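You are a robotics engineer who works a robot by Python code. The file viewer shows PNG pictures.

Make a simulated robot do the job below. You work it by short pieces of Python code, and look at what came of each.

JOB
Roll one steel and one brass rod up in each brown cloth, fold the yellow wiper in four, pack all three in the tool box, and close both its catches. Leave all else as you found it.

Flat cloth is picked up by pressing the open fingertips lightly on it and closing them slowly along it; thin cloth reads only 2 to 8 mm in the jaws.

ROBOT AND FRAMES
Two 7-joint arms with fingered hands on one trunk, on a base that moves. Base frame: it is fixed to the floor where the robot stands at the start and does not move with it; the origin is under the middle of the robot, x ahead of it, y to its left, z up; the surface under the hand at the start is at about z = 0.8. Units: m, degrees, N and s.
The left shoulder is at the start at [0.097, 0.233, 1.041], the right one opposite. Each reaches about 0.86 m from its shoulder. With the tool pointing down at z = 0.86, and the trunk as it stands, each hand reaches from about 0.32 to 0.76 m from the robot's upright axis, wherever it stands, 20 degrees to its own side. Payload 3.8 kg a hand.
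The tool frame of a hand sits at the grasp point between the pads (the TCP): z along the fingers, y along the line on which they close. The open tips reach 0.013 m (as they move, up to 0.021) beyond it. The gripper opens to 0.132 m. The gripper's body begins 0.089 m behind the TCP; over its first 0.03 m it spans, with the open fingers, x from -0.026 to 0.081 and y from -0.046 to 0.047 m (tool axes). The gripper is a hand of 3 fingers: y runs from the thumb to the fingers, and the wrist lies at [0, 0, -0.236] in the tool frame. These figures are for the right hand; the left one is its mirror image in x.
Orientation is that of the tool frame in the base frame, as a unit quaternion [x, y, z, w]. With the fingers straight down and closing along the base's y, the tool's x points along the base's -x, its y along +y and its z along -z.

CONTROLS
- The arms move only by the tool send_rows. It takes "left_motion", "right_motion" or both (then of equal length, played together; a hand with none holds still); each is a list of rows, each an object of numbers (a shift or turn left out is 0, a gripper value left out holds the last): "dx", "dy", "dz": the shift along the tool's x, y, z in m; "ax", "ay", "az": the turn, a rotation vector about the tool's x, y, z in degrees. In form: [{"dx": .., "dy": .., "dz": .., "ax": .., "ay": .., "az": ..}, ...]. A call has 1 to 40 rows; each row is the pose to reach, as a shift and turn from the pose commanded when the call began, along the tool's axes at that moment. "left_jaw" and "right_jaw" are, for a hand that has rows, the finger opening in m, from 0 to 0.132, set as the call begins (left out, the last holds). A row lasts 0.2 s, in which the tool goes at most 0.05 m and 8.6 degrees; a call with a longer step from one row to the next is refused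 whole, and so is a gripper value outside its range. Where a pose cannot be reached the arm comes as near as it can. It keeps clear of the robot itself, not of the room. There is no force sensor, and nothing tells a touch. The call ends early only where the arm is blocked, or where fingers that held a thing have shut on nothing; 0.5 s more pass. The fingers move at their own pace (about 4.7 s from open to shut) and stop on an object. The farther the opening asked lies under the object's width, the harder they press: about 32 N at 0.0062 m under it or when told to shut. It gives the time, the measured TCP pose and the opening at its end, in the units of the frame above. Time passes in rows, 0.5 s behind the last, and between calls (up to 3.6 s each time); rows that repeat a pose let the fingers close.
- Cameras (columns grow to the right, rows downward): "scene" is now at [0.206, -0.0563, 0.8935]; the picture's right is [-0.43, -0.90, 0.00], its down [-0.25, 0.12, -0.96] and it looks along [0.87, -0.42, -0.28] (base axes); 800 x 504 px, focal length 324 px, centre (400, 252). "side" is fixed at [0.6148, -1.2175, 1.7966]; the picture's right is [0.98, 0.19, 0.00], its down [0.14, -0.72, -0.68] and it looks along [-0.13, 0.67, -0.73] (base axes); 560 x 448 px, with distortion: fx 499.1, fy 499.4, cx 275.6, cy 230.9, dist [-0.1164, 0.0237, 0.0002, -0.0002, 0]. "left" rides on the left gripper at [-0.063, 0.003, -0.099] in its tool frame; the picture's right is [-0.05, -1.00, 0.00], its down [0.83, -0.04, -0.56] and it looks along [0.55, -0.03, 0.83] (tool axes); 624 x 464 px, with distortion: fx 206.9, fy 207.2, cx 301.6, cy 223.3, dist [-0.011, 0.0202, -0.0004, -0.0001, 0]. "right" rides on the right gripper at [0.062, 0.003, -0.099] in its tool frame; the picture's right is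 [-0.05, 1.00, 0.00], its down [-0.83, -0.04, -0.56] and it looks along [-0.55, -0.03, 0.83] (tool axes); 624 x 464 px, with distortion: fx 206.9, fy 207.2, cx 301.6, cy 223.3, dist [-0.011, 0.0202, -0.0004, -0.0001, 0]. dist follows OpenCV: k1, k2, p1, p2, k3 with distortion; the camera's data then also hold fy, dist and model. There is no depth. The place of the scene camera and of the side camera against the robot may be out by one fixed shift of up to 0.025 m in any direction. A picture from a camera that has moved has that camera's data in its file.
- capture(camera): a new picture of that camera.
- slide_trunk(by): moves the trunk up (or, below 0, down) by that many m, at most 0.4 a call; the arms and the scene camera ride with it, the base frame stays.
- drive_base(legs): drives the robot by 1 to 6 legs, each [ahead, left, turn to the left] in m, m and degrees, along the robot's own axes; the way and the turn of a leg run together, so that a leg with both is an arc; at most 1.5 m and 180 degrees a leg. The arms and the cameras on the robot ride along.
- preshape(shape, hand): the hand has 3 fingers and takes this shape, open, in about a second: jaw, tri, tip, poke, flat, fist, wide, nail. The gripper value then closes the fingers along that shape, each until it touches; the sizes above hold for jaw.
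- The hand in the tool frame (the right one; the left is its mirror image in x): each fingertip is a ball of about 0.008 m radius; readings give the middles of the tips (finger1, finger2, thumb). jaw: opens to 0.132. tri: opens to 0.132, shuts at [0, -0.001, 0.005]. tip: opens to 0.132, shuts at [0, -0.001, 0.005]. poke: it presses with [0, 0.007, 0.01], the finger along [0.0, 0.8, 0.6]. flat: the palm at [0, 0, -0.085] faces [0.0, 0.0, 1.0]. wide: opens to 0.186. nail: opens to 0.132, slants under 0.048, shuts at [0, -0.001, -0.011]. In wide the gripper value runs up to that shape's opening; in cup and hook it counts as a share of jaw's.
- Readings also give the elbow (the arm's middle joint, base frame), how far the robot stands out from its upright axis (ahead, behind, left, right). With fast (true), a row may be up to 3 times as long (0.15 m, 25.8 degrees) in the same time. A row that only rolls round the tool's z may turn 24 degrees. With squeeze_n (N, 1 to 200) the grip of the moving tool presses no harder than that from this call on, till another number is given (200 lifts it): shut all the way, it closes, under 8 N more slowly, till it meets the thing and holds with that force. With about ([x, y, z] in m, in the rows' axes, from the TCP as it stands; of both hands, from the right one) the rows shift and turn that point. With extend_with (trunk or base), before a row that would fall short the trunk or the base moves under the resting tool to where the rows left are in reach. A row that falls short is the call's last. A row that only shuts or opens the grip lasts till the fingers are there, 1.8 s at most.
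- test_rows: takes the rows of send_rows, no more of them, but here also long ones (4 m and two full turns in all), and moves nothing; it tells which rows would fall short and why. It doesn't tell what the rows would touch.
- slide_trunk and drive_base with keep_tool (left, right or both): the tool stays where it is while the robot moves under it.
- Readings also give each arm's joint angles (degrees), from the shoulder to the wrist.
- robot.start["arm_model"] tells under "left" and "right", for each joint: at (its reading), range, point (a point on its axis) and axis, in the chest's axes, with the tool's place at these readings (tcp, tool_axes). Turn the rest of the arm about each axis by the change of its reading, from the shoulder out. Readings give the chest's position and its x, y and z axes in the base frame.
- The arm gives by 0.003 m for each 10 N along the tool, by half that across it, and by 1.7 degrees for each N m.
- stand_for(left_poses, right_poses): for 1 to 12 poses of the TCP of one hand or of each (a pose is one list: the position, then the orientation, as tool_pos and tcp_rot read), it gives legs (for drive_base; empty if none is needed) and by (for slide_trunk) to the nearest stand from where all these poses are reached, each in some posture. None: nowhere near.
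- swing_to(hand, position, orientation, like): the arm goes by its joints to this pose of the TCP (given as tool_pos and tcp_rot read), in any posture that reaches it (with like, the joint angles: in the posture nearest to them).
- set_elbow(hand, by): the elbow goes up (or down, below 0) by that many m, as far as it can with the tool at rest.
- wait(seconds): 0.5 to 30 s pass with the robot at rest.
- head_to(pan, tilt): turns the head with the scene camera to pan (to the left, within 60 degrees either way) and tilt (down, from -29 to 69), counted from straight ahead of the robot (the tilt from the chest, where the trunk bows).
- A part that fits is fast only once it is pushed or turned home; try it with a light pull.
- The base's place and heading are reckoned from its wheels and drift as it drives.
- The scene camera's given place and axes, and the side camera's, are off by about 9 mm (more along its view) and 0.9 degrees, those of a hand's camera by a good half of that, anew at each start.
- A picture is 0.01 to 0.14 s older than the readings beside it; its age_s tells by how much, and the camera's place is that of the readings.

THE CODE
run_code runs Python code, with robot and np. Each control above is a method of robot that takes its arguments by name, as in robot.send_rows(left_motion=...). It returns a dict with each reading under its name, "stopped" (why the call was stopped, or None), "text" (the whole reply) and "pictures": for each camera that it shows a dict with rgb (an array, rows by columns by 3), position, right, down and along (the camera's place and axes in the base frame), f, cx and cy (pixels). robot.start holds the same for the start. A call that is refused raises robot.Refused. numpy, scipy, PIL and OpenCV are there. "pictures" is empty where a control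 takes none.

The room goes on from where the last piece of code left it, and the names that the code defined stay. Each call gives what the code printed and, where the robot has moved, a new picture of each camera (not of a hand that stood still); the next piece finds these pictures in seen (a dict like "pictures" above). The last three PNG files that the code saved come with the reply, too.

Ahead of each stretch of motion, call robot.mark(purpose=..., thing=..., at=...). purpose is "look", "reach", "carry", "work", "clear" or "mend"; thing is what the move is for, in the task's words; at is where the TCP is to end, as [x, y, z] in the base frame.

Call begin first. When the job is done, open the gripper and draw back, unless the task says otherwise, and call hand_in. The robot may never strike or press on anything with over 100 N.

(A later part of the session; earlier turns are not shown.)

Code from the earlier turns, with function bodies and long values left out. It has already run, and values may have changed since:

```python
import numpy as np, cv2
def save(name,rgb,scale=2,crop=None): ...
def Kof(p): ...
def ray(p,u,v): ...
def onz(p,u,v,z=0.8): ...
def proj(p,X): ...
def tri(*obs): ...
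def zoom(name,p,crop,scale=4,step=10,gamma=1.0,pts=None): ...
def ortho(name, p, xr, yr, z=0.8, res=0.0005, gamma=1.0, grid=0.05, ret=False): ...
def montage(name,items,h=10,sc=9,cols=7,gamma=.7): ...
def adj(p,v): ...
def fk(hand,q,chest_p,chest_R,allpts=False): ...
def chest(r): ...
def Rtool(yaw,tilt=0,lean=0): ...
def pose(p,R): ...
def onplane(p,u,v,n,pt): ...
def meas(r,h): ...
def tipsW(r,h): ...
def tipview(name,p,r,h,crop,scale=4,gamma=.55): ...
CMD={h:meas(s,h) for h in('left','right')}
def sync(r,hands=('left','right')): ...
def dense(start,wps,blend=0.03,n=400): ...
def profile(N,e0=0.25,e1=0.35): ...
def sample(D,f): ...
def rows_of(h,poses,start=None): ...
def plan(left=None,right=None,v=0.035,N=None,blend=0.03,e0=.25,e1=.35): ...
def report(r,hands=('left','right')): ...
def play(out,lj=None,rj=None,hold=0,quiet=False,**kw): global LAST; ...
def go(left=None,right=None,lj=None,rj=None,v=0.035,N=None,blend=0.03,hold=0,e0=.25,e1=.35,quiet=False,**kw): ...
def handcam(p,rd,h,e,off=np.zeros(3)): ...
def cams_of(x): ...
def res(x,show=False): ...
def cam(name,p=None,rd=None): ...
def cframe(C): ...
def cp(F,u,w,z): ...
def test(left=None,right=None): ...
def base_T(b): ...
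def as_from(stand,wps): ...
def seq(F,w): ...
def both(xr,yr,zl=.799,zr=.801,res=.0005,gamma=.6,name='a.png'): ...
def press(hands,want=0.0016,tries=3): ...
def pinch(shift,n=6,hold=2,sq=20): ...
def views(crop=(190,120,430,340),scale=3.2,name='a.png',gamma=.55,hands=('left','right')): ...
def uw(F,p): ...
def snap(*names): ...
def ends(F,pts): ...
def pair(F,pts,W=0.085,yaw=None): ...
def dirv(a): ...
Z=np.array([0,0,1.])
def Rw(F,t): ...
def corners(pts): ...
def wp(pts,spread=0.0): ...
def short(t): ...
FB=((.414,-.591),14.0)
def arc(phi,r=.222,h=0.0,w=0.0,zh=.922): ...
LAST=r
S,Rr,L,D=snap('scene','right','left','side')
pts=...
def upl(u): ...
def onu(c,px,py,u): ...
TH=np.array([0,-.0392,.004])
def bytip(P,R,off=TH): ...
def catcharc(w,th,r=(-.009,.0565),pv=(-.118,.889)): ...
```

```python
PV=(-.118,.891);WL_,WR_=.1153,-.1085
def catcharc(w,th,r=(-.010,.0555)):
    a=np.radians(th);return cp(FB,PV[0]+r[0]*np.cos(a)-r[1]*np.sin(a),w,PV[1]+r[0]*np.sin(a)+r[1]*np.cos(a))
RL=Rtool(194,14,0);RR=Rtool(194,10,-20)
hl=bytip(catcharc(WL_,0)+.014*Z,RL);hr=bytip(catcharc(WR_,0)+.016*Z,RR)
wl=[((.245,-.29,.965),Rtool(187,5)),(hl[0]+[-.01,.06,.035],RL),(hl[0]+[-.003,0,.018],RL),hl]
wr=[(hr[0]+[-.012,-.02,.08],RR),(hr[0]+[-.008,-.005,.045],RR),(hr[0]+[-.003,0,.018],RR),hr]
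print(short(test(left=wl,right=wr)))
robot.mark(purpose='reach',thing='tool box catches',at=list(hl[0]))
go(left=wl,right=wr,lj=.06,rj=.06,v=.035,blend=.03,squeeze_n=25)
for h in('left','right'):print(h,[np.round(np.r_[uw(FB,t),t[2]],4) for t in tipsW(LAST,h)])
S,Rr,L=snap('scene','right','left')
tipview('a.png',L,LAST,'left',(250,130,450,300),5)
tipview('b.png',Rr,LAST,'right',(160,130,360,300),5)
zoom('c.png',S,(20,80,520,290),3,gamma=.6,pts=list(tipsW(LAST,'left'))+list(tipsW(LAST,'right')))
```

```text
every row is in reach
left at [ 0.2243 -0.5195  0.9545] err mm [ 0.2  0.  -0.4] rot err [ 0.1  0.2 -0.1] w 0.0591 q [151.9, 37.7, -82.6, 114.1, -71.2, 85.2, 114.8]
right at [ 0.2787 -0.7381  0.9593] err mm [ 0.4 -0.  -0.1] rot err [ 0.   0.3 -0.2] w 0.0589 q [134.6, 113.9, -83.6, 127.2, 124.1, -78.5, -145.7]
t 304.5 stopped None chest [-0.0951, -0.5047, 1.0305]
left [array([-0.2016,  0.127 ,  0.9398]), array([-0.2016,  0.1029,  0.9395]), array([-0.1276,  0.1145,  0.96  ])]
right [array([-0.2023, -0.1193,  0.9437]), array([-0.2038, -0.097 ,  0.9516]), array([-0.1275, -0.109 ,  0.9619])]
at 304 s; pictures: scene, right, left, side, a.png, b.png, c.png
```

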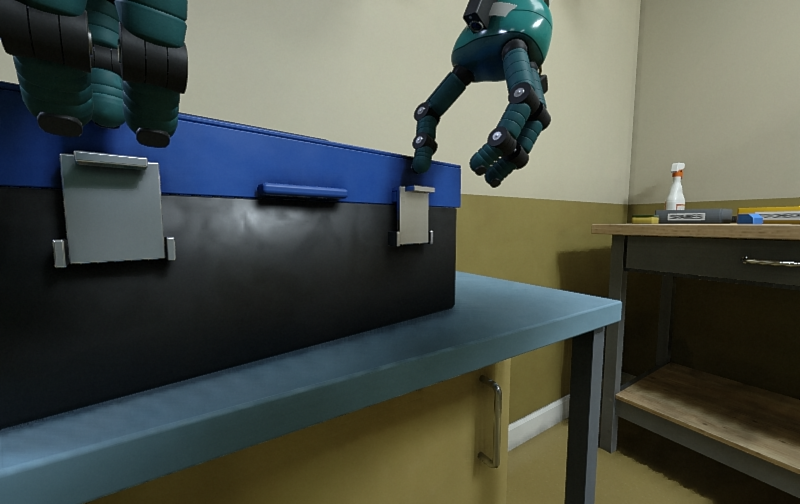

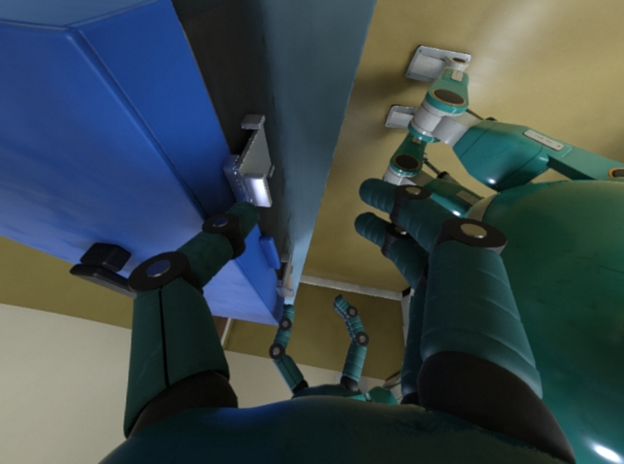

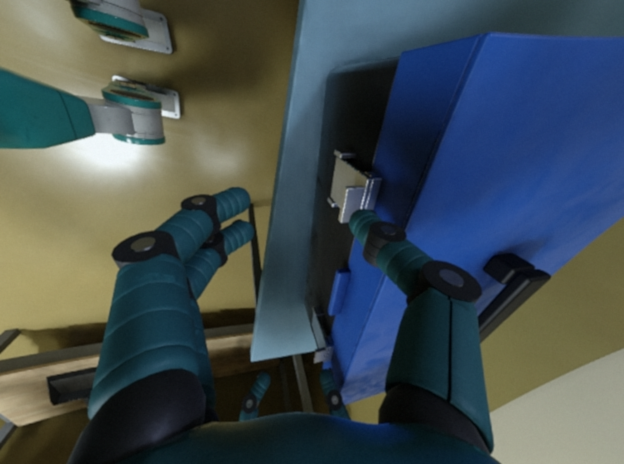

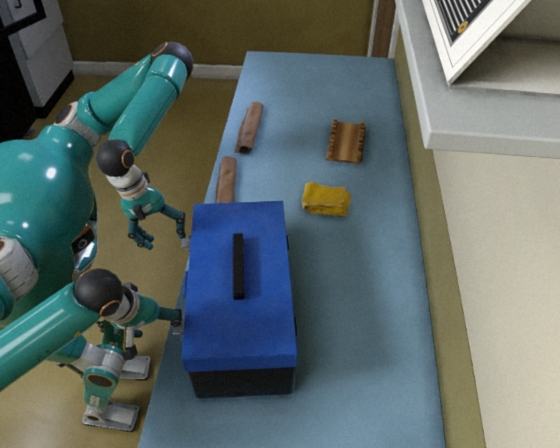

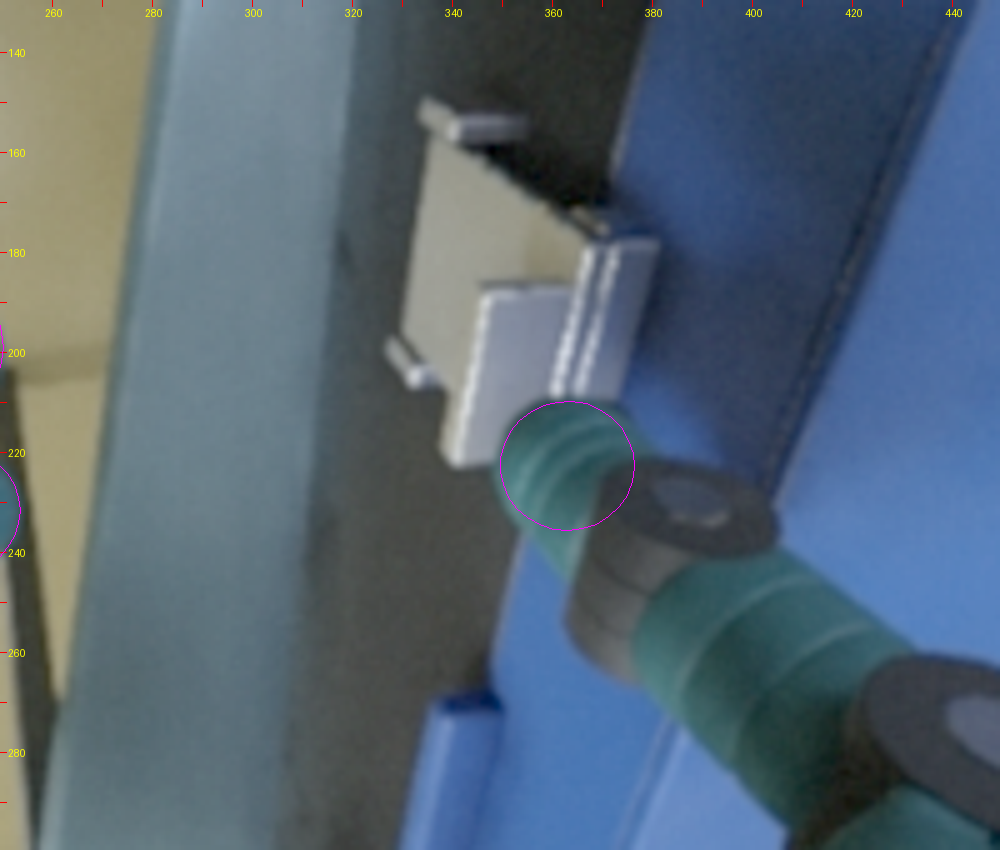

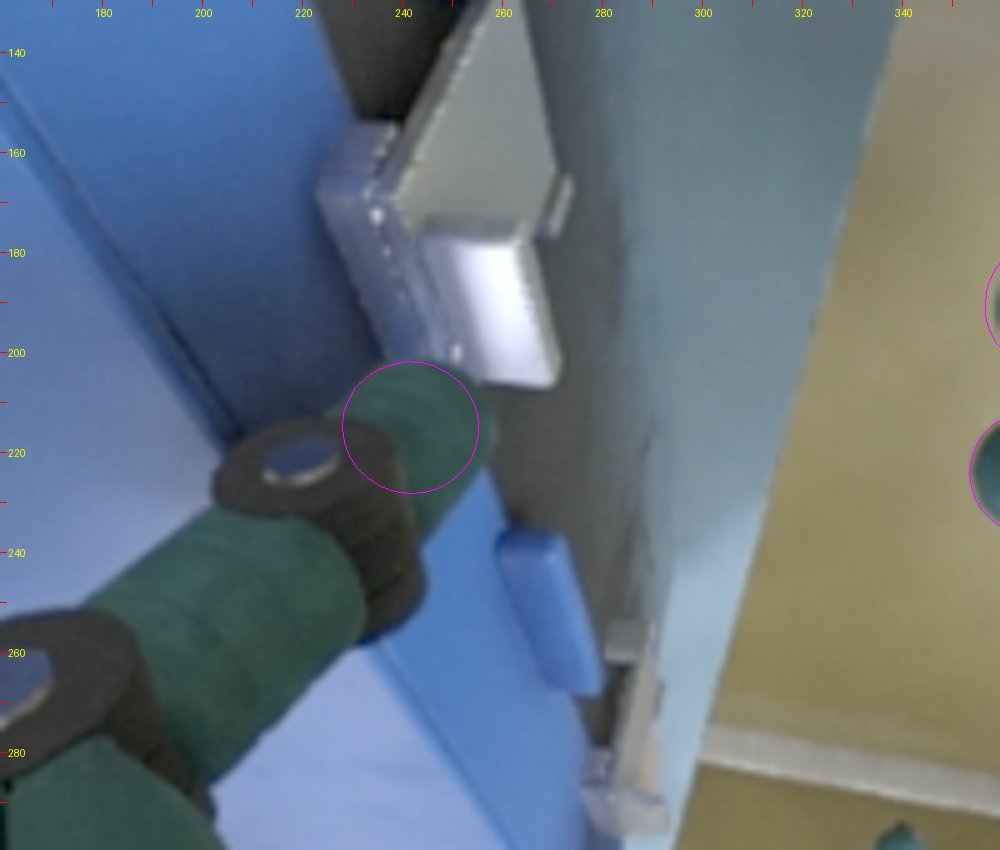

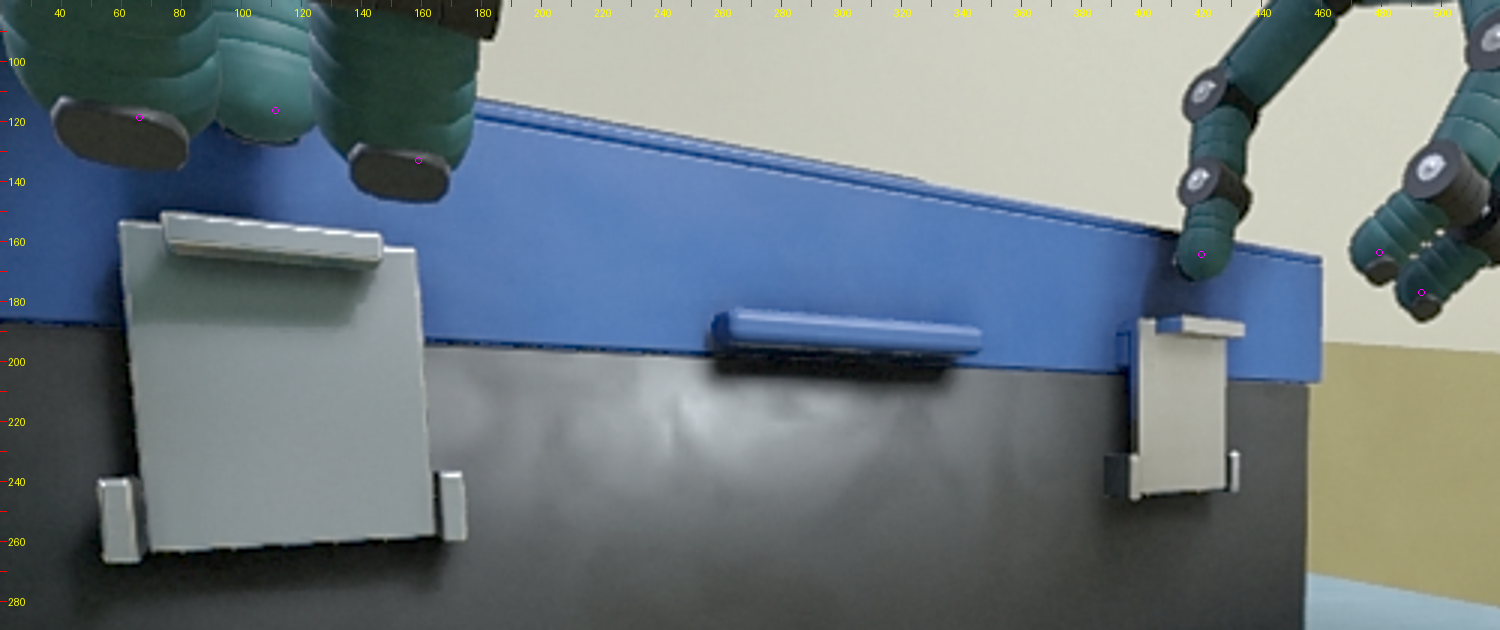

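```python
def bf(P): return np.round(np.r_[uw(FB,P),P[2]],4)
for z in(.934,.938,.942):
    print(z,[bf(onz(L,*p,z)) for p in((345.5,187.5),(339.5,222.5),(366,178.5),(381,177.5))])
    print(z,[bf(onz(Rr,*p,z)) for p in((264.5,176.5),(271,206.5),(239,171),(223,167))])
for a,b in(((73.5,150.3),(345.5,187.5)),((147,157.3),(339.5,222.5)),((59.5,153),(366,178.5))):
    q=tri((S,*a),(L,*b));print(bf(q[0]),q[1])
for a,b in(((434.3,186.3),(264.5,176.5)),((413.5,185),(271,206.5))):
    q=tri((S,*a),(Rr,*b));print(bf(q[0]),q[1])
print(bf(tri((S,421,164),(Rr,244,215))[0]),bf(tri((S,107,112),(L,362,222))[0]))
```

```text
0.934 [array([-0.1296,  0.1267,  0.934 ]), array([-0.1294,  0.0978,  0.934 ]), array([-0.1152,  0.1324,  0.934 ]), array([-0.1035,  0.1325,  0.934 ])]
0.934 [array([-0.1359, -0.1155,  0.934 ]), array([-0.1348, -0.0852,  0.934 ]), array([-0.1193, -0.1189,  0.934 ]), array([-0.1091, -0.1214,  0.934 ])]
0.938 [array([-0.1317,  0.1286,  0.938 ]), array([-0.1316,  0.1007,  0.938 ]), array([-0.1179,  0.1341,  0.938 ]), array([-0.1066,  0.1342,  0.938 ])]
0.938 [array([-0.1377, -0.1192,  0.938 ]), array([-0.1367, -0.0901,  0.938 ]), array([-0.1218, -0.1224,  0.938 ]), array([-0.112 , -0.1249,  0.938 ])]
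0.942 [array([-0.1339,  0.1305,  0.942 ]), array([-0.1337,  0.1036,  0.942 ]), array([-0.1205,  0.1358,  0.942 ]), array([-0.1096,  0.136 ,  0.942 ])]
0.942 [array([-0.1395, -0.1229,  0.942 ]), array([-0.1385, -0.095 ,  0.942 ]), array([-0.1243, -0.126 ,  0.942 ]), array([-0.1149, -0.1283,  0.942 ])]
[-0.1328  0.1293  0.9402] [0.0002, 0.0002]
[-0.1328  0.1019  0.9404] [0.0004, 0.0004]
[-0.1193  0.1349  0.9402] [0.0002, 0.0002]
[-0.1378 -0.1199  0.9403] [0.0011, 0.0011]
[-0.1372 -0.0917  0.9398] [0.0005, 0.0005]
[-0.129  -0.1092  0.962 ] [-0.1292  0.1161  0.9615]
at 304 s; pictures: none, as the robot has not moved
```

```python
CP={'left':dict(pv=(-.1145,.8895),w=.1145),'right':dict(pv=(-.1192,.891),w=-.106)}
def carc(h,th,r=(-.0105,.0548)):
    pv=CP[h]['pv'];a=np.radians(th);return cp(FB,pv[0]+r[0]*np.cos(a)-r[1]*np.sin(a),CP[h]['w'],pv[1]+r[0]*np.sin(a)+r[1]*np.cos(a))
robot.mark(purpose='work',thing='left catch of the tool box',at=list(bytip(carc('left',25),RL)[0]))
play({'left':[bytip(carc('left',0)+d*Z,RL) for d in(.009,.004,.001,0)]+[bytip(carc('left',t),RL) for t in(1,4,8,13,19,25)]})
S,L=snap('scene','left');print(bf(tipsW(LAST,'left')[2]))
tipview('a.png',L,LAST,'left',(250,130,450,300),5)
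zoom('c.png',S,(0,80,500,310),3,gamma=.6)
```

```text
left at [ 0.2054 -0.5251  0.9303] err mm [-0.3 -0.2  1.2] rot err [ 0.1 -0.2 -0.2] w 0.0552 q [151.3, 35.4, -83.4, 118.1, -73.5, 82.9, 120.4]
t 306.9 stopped None chest [-0.0955, -0.5047, 1.0305]
[-0.1527  0.1142  0.9348]
at 307 s; pictures: scene, left, side, a.png, c.png
```

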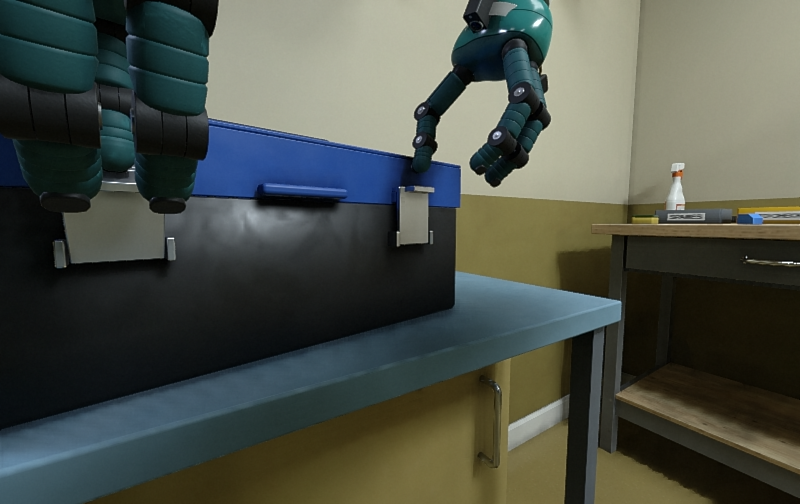

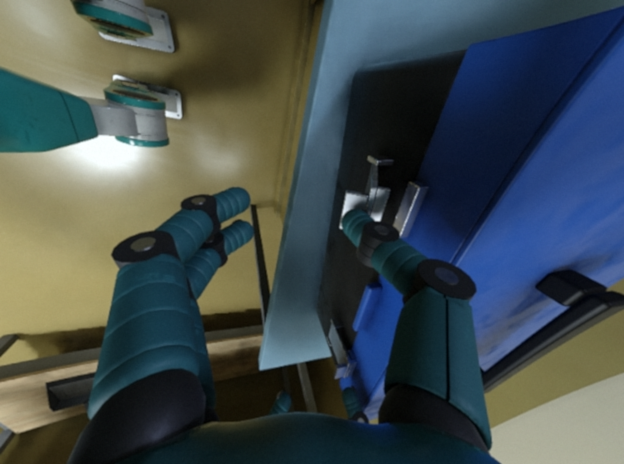

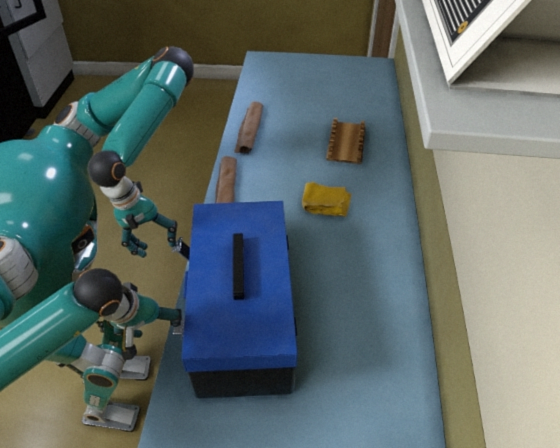

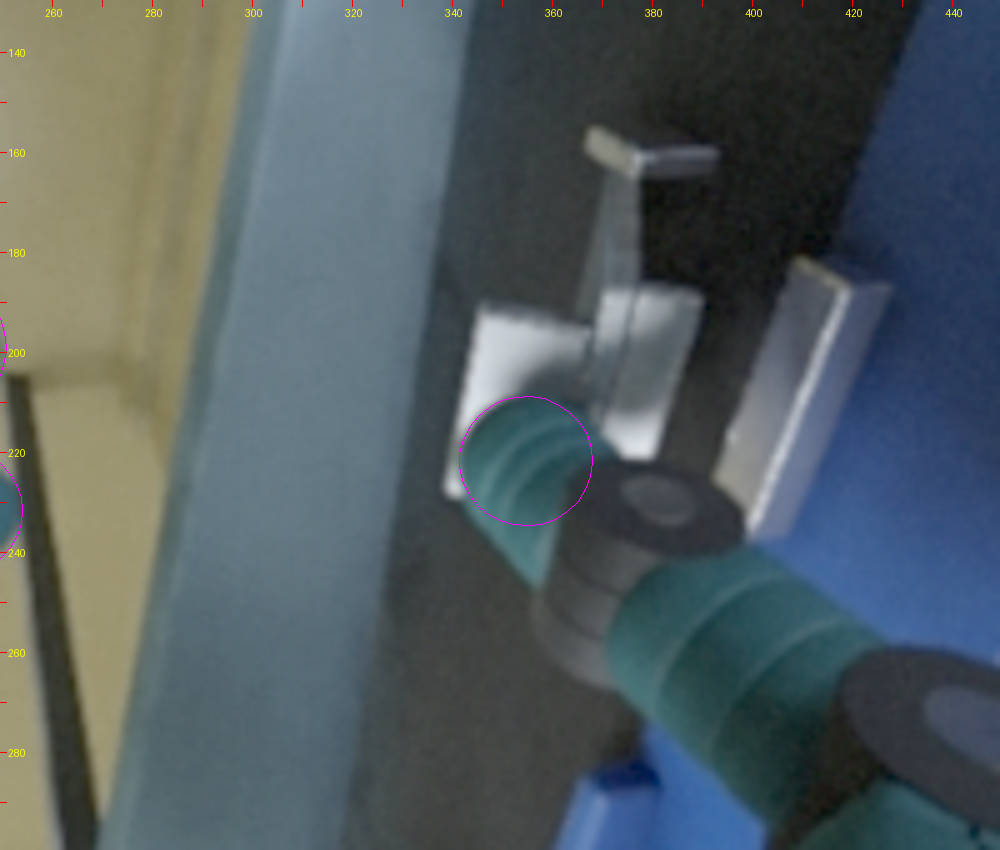

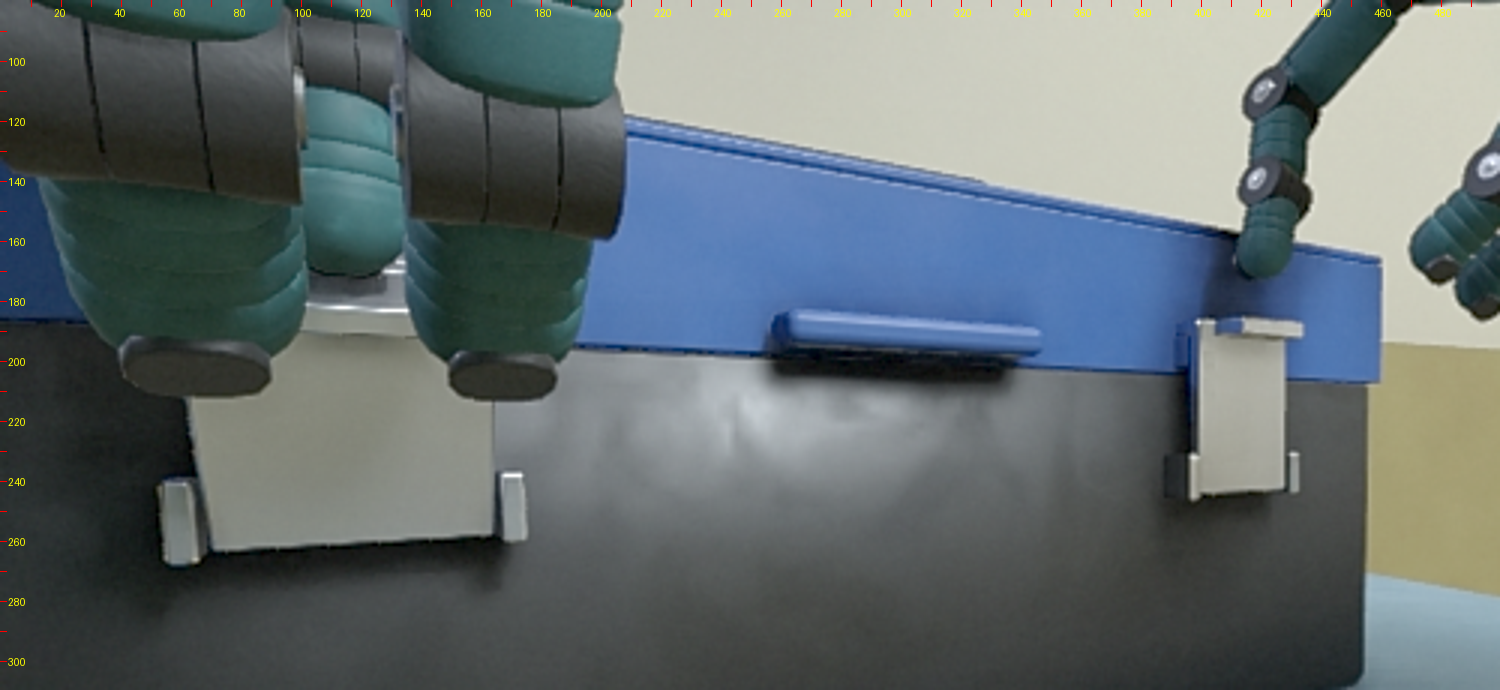

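```python
ws=[bytip(carc('left',t,(-.007,.0555)),RL) for t in(33,40,47,54,60)]
print(short(test(left=ws)))
robot.mark(purpose='work',thing='left catch of the tool box',at=list(ws[-1][0]))
play({'left':ws})
S,L=snap('scene','left');print(bf(tipsW(LAST,'left')[2]))
tipview('a.png',L,LAST,'left',(280,120,480,290),5)
zoom('c.png',S,(0,130,500,400),3,gamma=.6)
```

```text
every row is in reach
left at [ 0.185  -0.5297  0.9062] err mm [-2.3 -0.2  0.6] rot err [ 0.2  0.  -0.2] w 0.0604 q [151.2, 32.9, -85.1, 121.4, -75.2, 79.8, 125.7]
t 308.5 stopped None chest [-0.0956, -0.5047, 1.0309]
[-0.169   0.1151  0.9125]
at 308 s; pictures: scene, left, side, a.png, c.png
```

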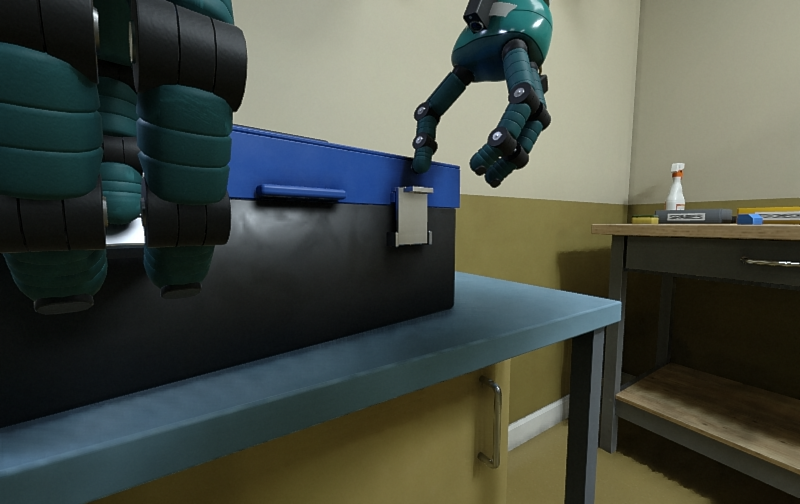

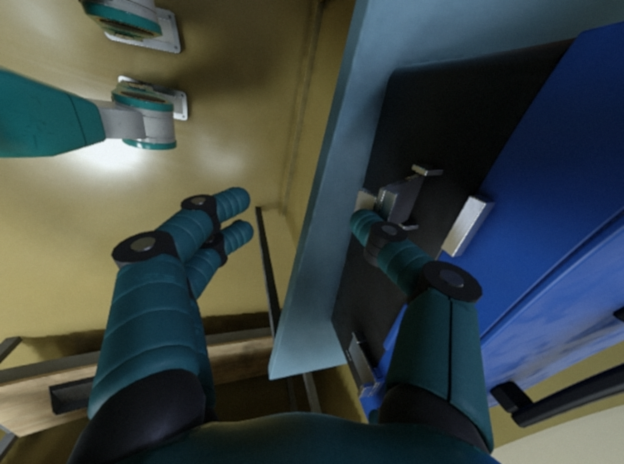

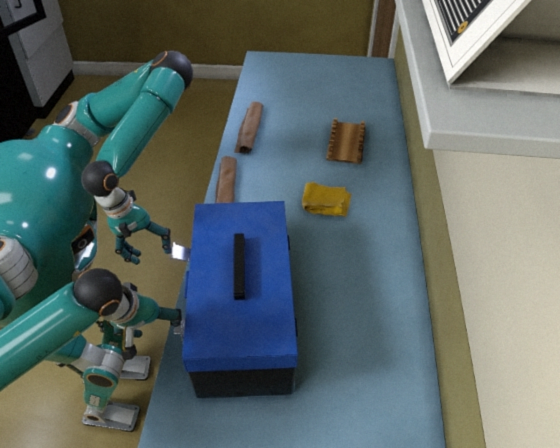

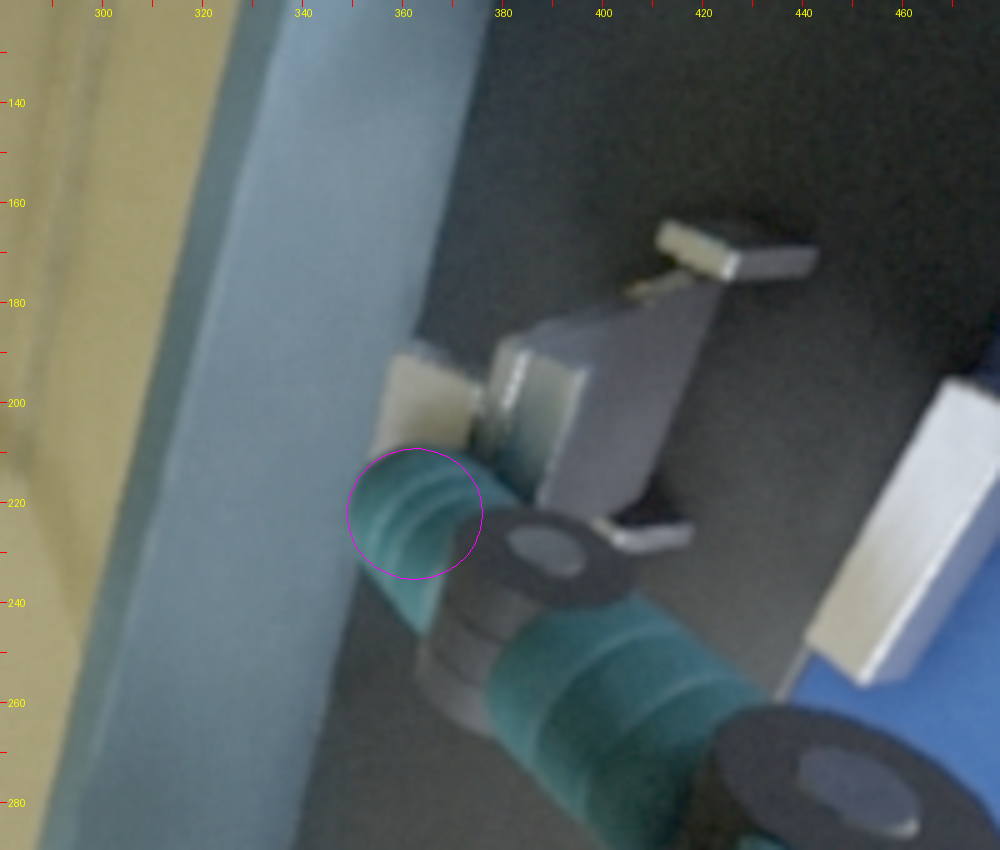

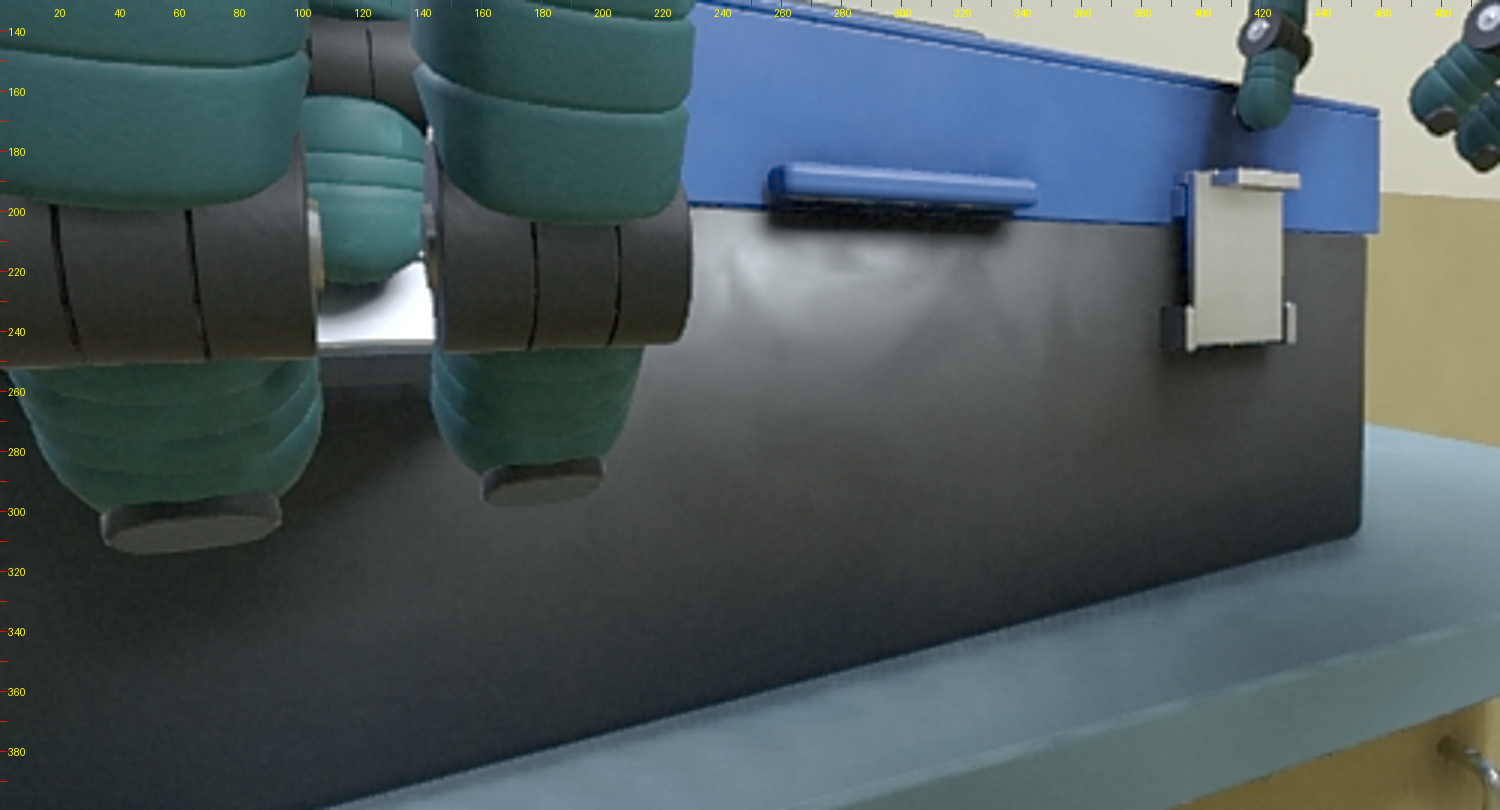

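```python
p0=CMD['left'][0]
robot.mark(purpose='clear',thing='left catch of the tool box',at=list(p0-.016*dirv(14)+.045*Z))
go(left=[(p0-.012*dirv(14)+.008*Z,RL),(p0-.016*dirv(14)+.045*Z,RL)],v=.015,blend=.008)
S,L,Rr=snap('scene','left','right')
tipview('a.png',L,LAST,'left',(280,110,480,290),5)
zoom('c.png',S,(0,130,500,400),3,gamma=.6)
tipview('b.png',Rr,LAST,'right',(160,130,360,300),5)
```

```text
left at [ 0.1723 -0.5333  0.9507] err mm [0.5 0.1 0.1] rot err [ 0.1  0.1 -0.1] w 0.0598 q [152.0, 33.6, -77.6, 119.4, -70.2, 86.5, 125.2]
t 309.9 stopped None chest [-0.0955, -0.5046, 1.031]
at 310 s; pictures: scene, left, side, a.png, c.png, b.png
```

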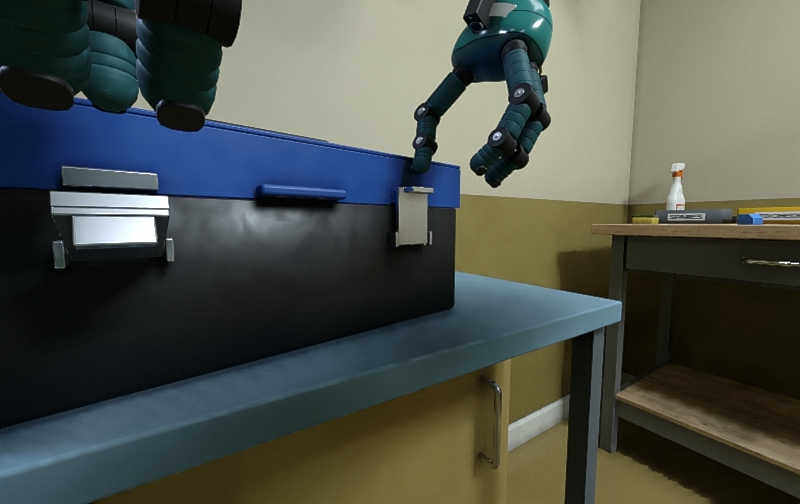

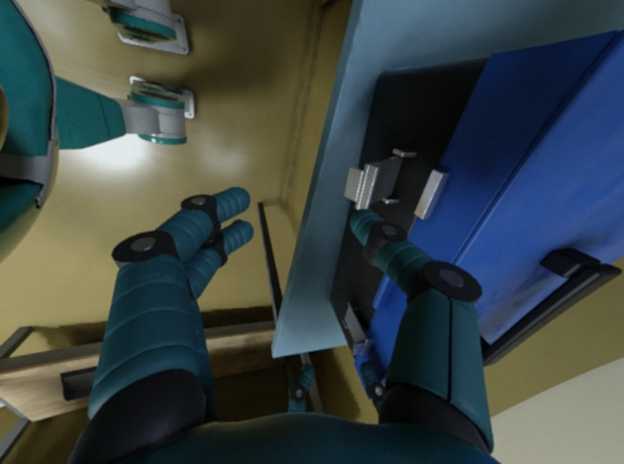

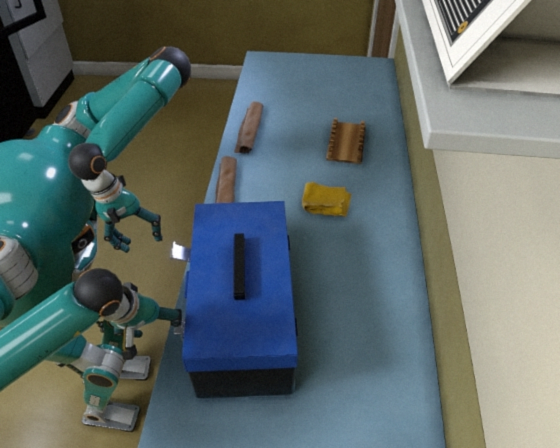

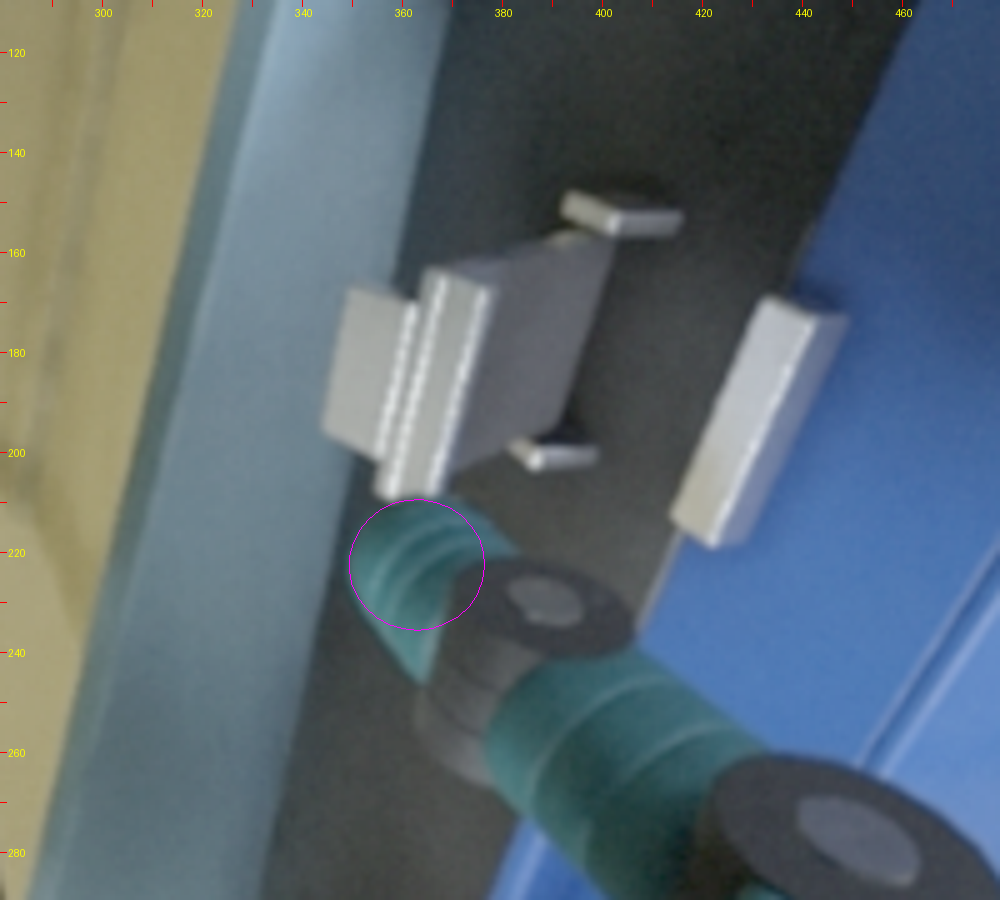

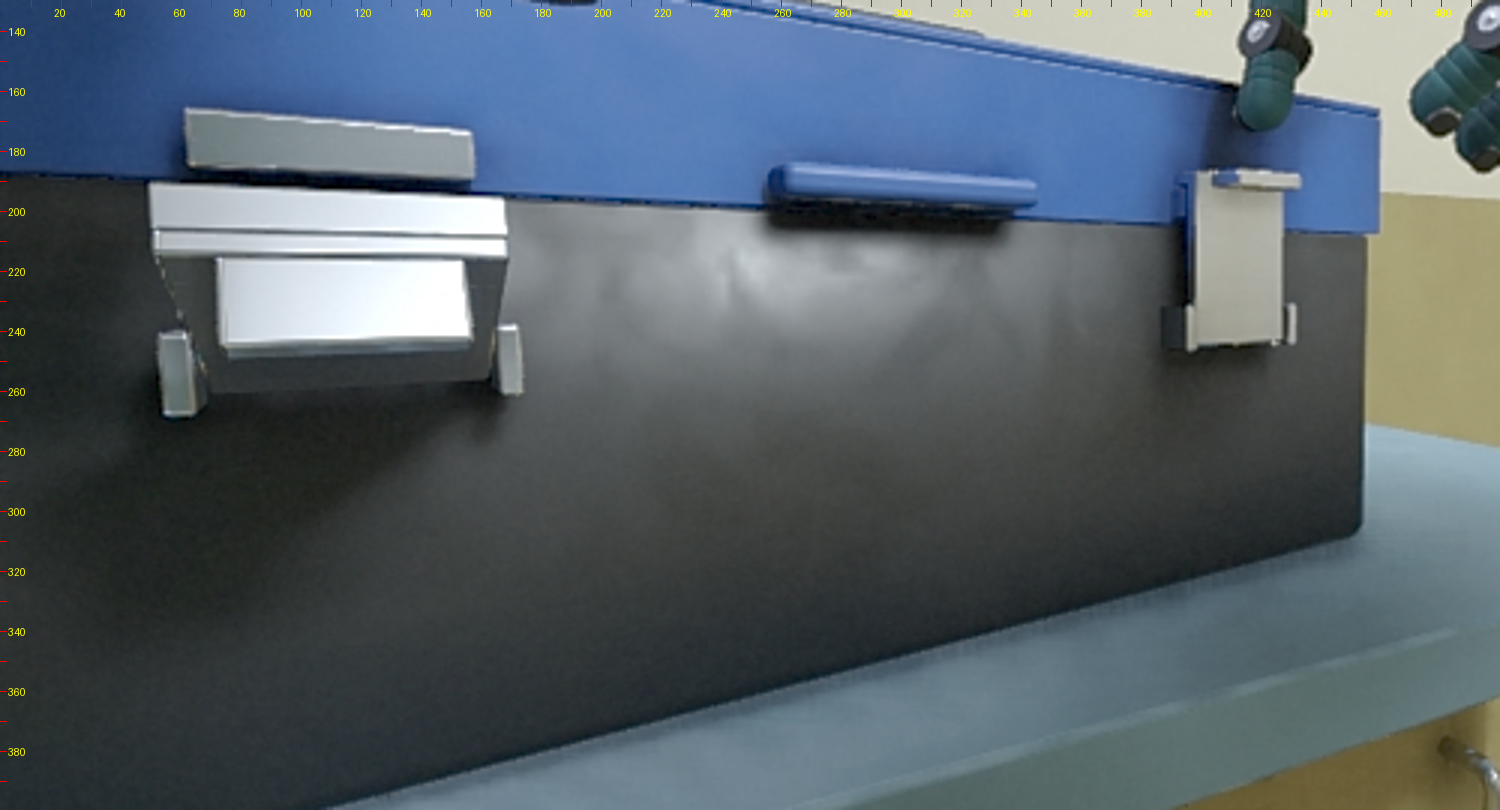

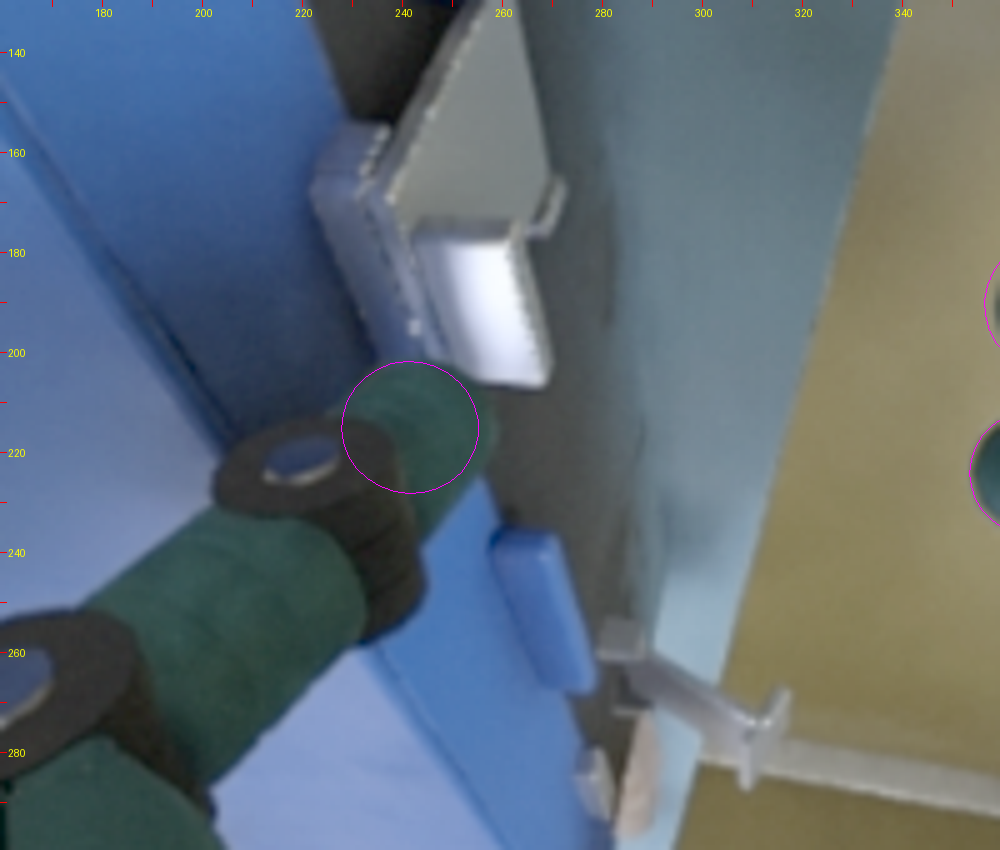

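```python
CP['right']['pv']=(-.1182,.891)
robot.mark(purpose='work',thing='right catch of the tool box',at=list(bytip(carc('right',36),RR)[0]))
ws=[bytip(carc('right',0)+d*Z,RR) for d in(.009,.004,.001,0)]+[bytip(carc('right',t,(-.0105+.004*t/36,.0548+.0016*t/36)),RR) for t in(1,4,9,15,22,29,34,37)]
play({'right':ws})
p0=CMD['right'][0]
robot.mark(purpose='clear',thing='right catch of the tool box',at=list(p0+[-.02,-.07,.06]))
go(right=[(p0-.008*dirv(14)+.012*Z,RR),(p0+[-.012,-.02,.045],RR),(p0+[.0,-.09,.07],Rtool(194,5,-20))],v=.025,blend=.01)
S,L,Rr=snap('scene','left','right')
zoom('c.png',S,(0,130,500,300),3,gamma=.6)
HL=(.108,.922)
def lidp(phi,a,b,w=.005):
    f=np.radians(phi);return cp(FB,HL[0]-a*np.cos(f)+b*np.sin(f),w,HL[1]+a*np.sin(f)+b*np.cos(f))
for phi in(60,80,100,110):
  for yw in(194,175,155):
    ok=[]
    for tl in(10,20,30,40,50,60):
        t=test(left=[(lidp(30,.21,.04,.02),Rtool(yw,45)),(lidp(phi,.19,.03,.03),Rtool(yw,tl))])
        if t.startswith('every'): ok.append(tl)
    print(phi,yw,ok)
```

```text
right at [ 0.2474 -0.7426  0.9302] err mm [-1.9  0.1  1.1] rot err [ 0.1 -0.2 -0. ] w 0.0564 q [131.5, 120.0, -84.6, 135.3, 122.2, -73.9, -146.5]
t 312.8 stopped None chest [-0.0959, -0.5045, 1.031]
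right at [ 0.2496 -0.8323  0.9987] err mm [ 0.3  0.4 -0.4] rot err [ 0.1 -0.1 -0.2] w 0.0598 q [137.7, 123.2, -82.1, 117.2, 129.7, -97.0, -157.5]
t 314.7 stopped None chest [-0.0953, -0.5047, 1.0319]
60 194 [20, 30, 40, 50, 60]
60 175 [20, 30, 40, 50, 60]
60 155 [10, 20, 30, 40, 50, 60]
80 194 [30, 40, 50, 60]
80 175 [30, 40, 50, 60]
80 155 [30, 40, 50, 60]
100 194 [50, 60]
100 175 [40, 50, 60]
100 155 [40, 50, 60]
110 194 [50, 60]
110 175 [40, 50, 60]
110 155 [40, 50, 60]
at 315 s; pictures: scene, right, side, c.png
```

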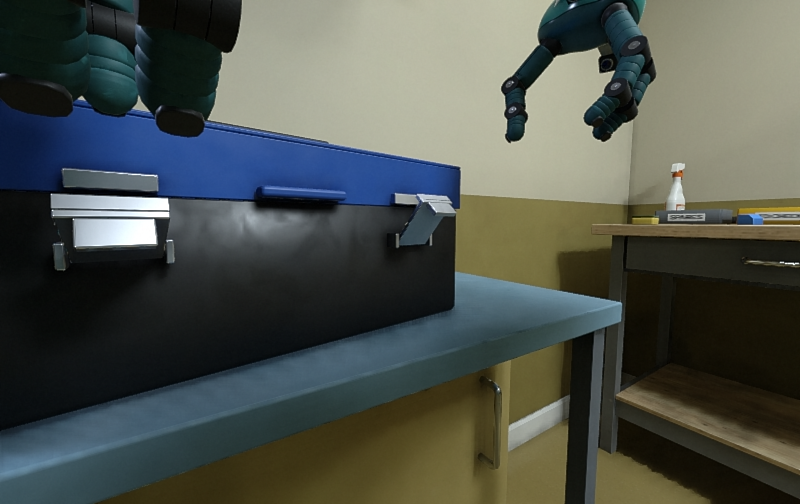

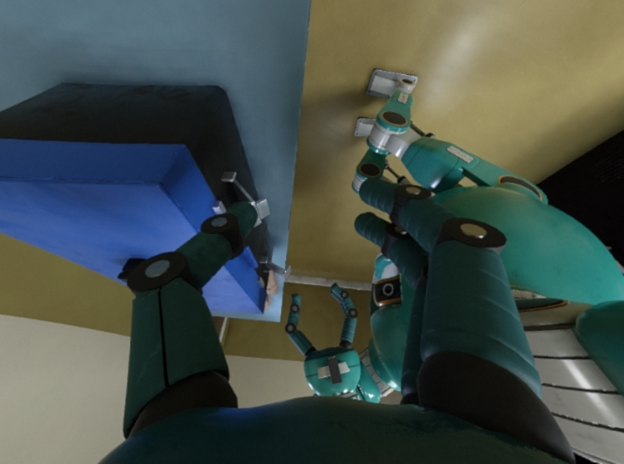

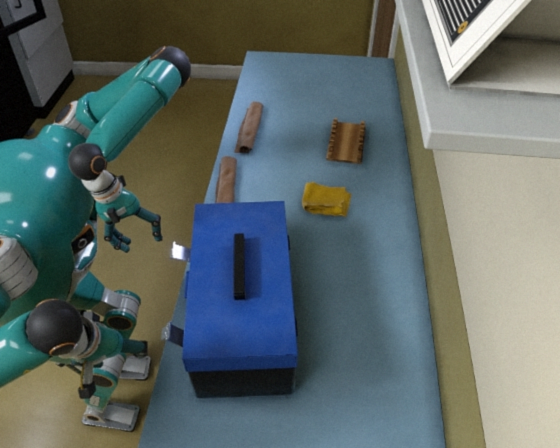

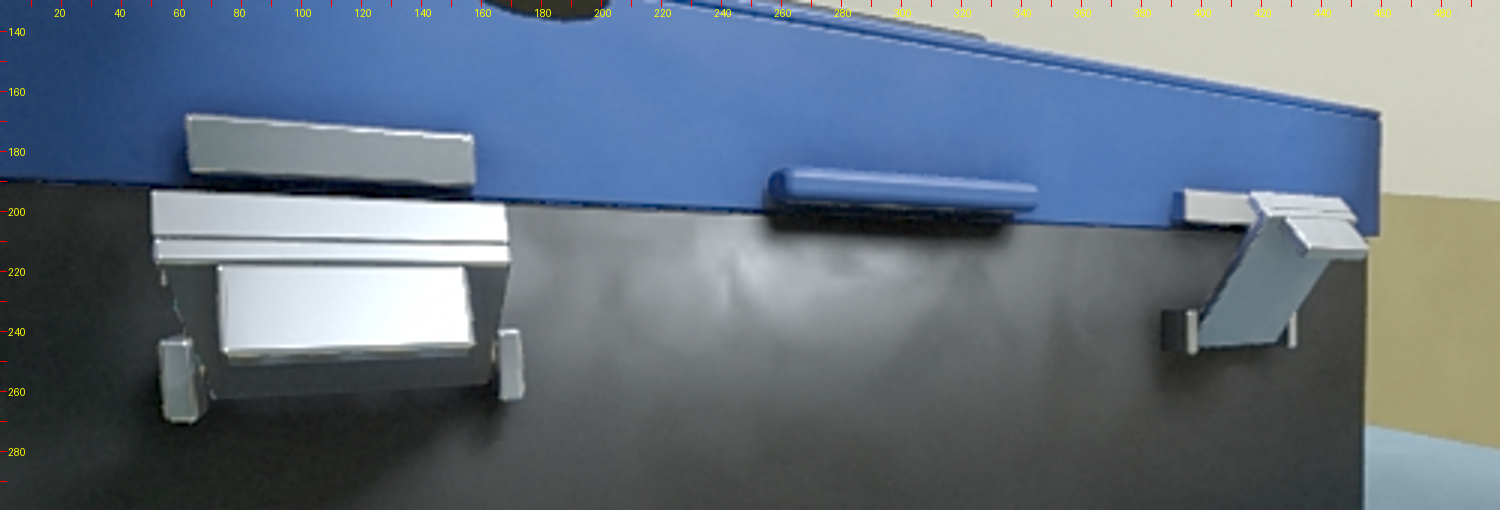

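```python
FG=np.array([0,.0505,.005])
RLd=Rtool(191,48)
ws=[(cp(FB,-.20,.06,.96),Rtool(192,24)),bytip(cp(FB,-.175,.008,.925),Rtool(191,42),FG),bytip(cp(FB,-.138,.006,.9125),RLd,FG)]
print(short(test(left=ws)))
robot.mark(purpose='reach',thing='tool box lid',at=list(ws[-1][0]))
go(left=ws,lj=.085,v=.022,blend=.02)
print([bf(t) for t in tipsW(LAST,'left')])
S,L,Rr=snap('scene','left','right')
tipview('a.png',L,LAST,'left',(150,100,480,300),4)
zoom('b.png',Rr,(180,220,420,420),5,gamma=.6,pts=list(tipsW(LAST,'left')))
```

```text
every row is in reach
left at [ 0.3088 -0.6127  0.9526] err mm [ 0.6  0.1 -0.8] rot err [ 0.1  0.2 -0. ] w 0.0834 q [154.0, 14.6, -88.8, 101.5, -103.2, 94.2, 123.1]
t 317.3 stopped None chest [-0.0952, -0.5045, 1.031]
[array([-0.1361,  0.0173,  0.9121]), array([-0.1363, -0.0065,  0.9113]), array([-0.0703,  0.0025,  0.9874])]
at 317 s; pictures: scene, left, side, a.png, b.png
```

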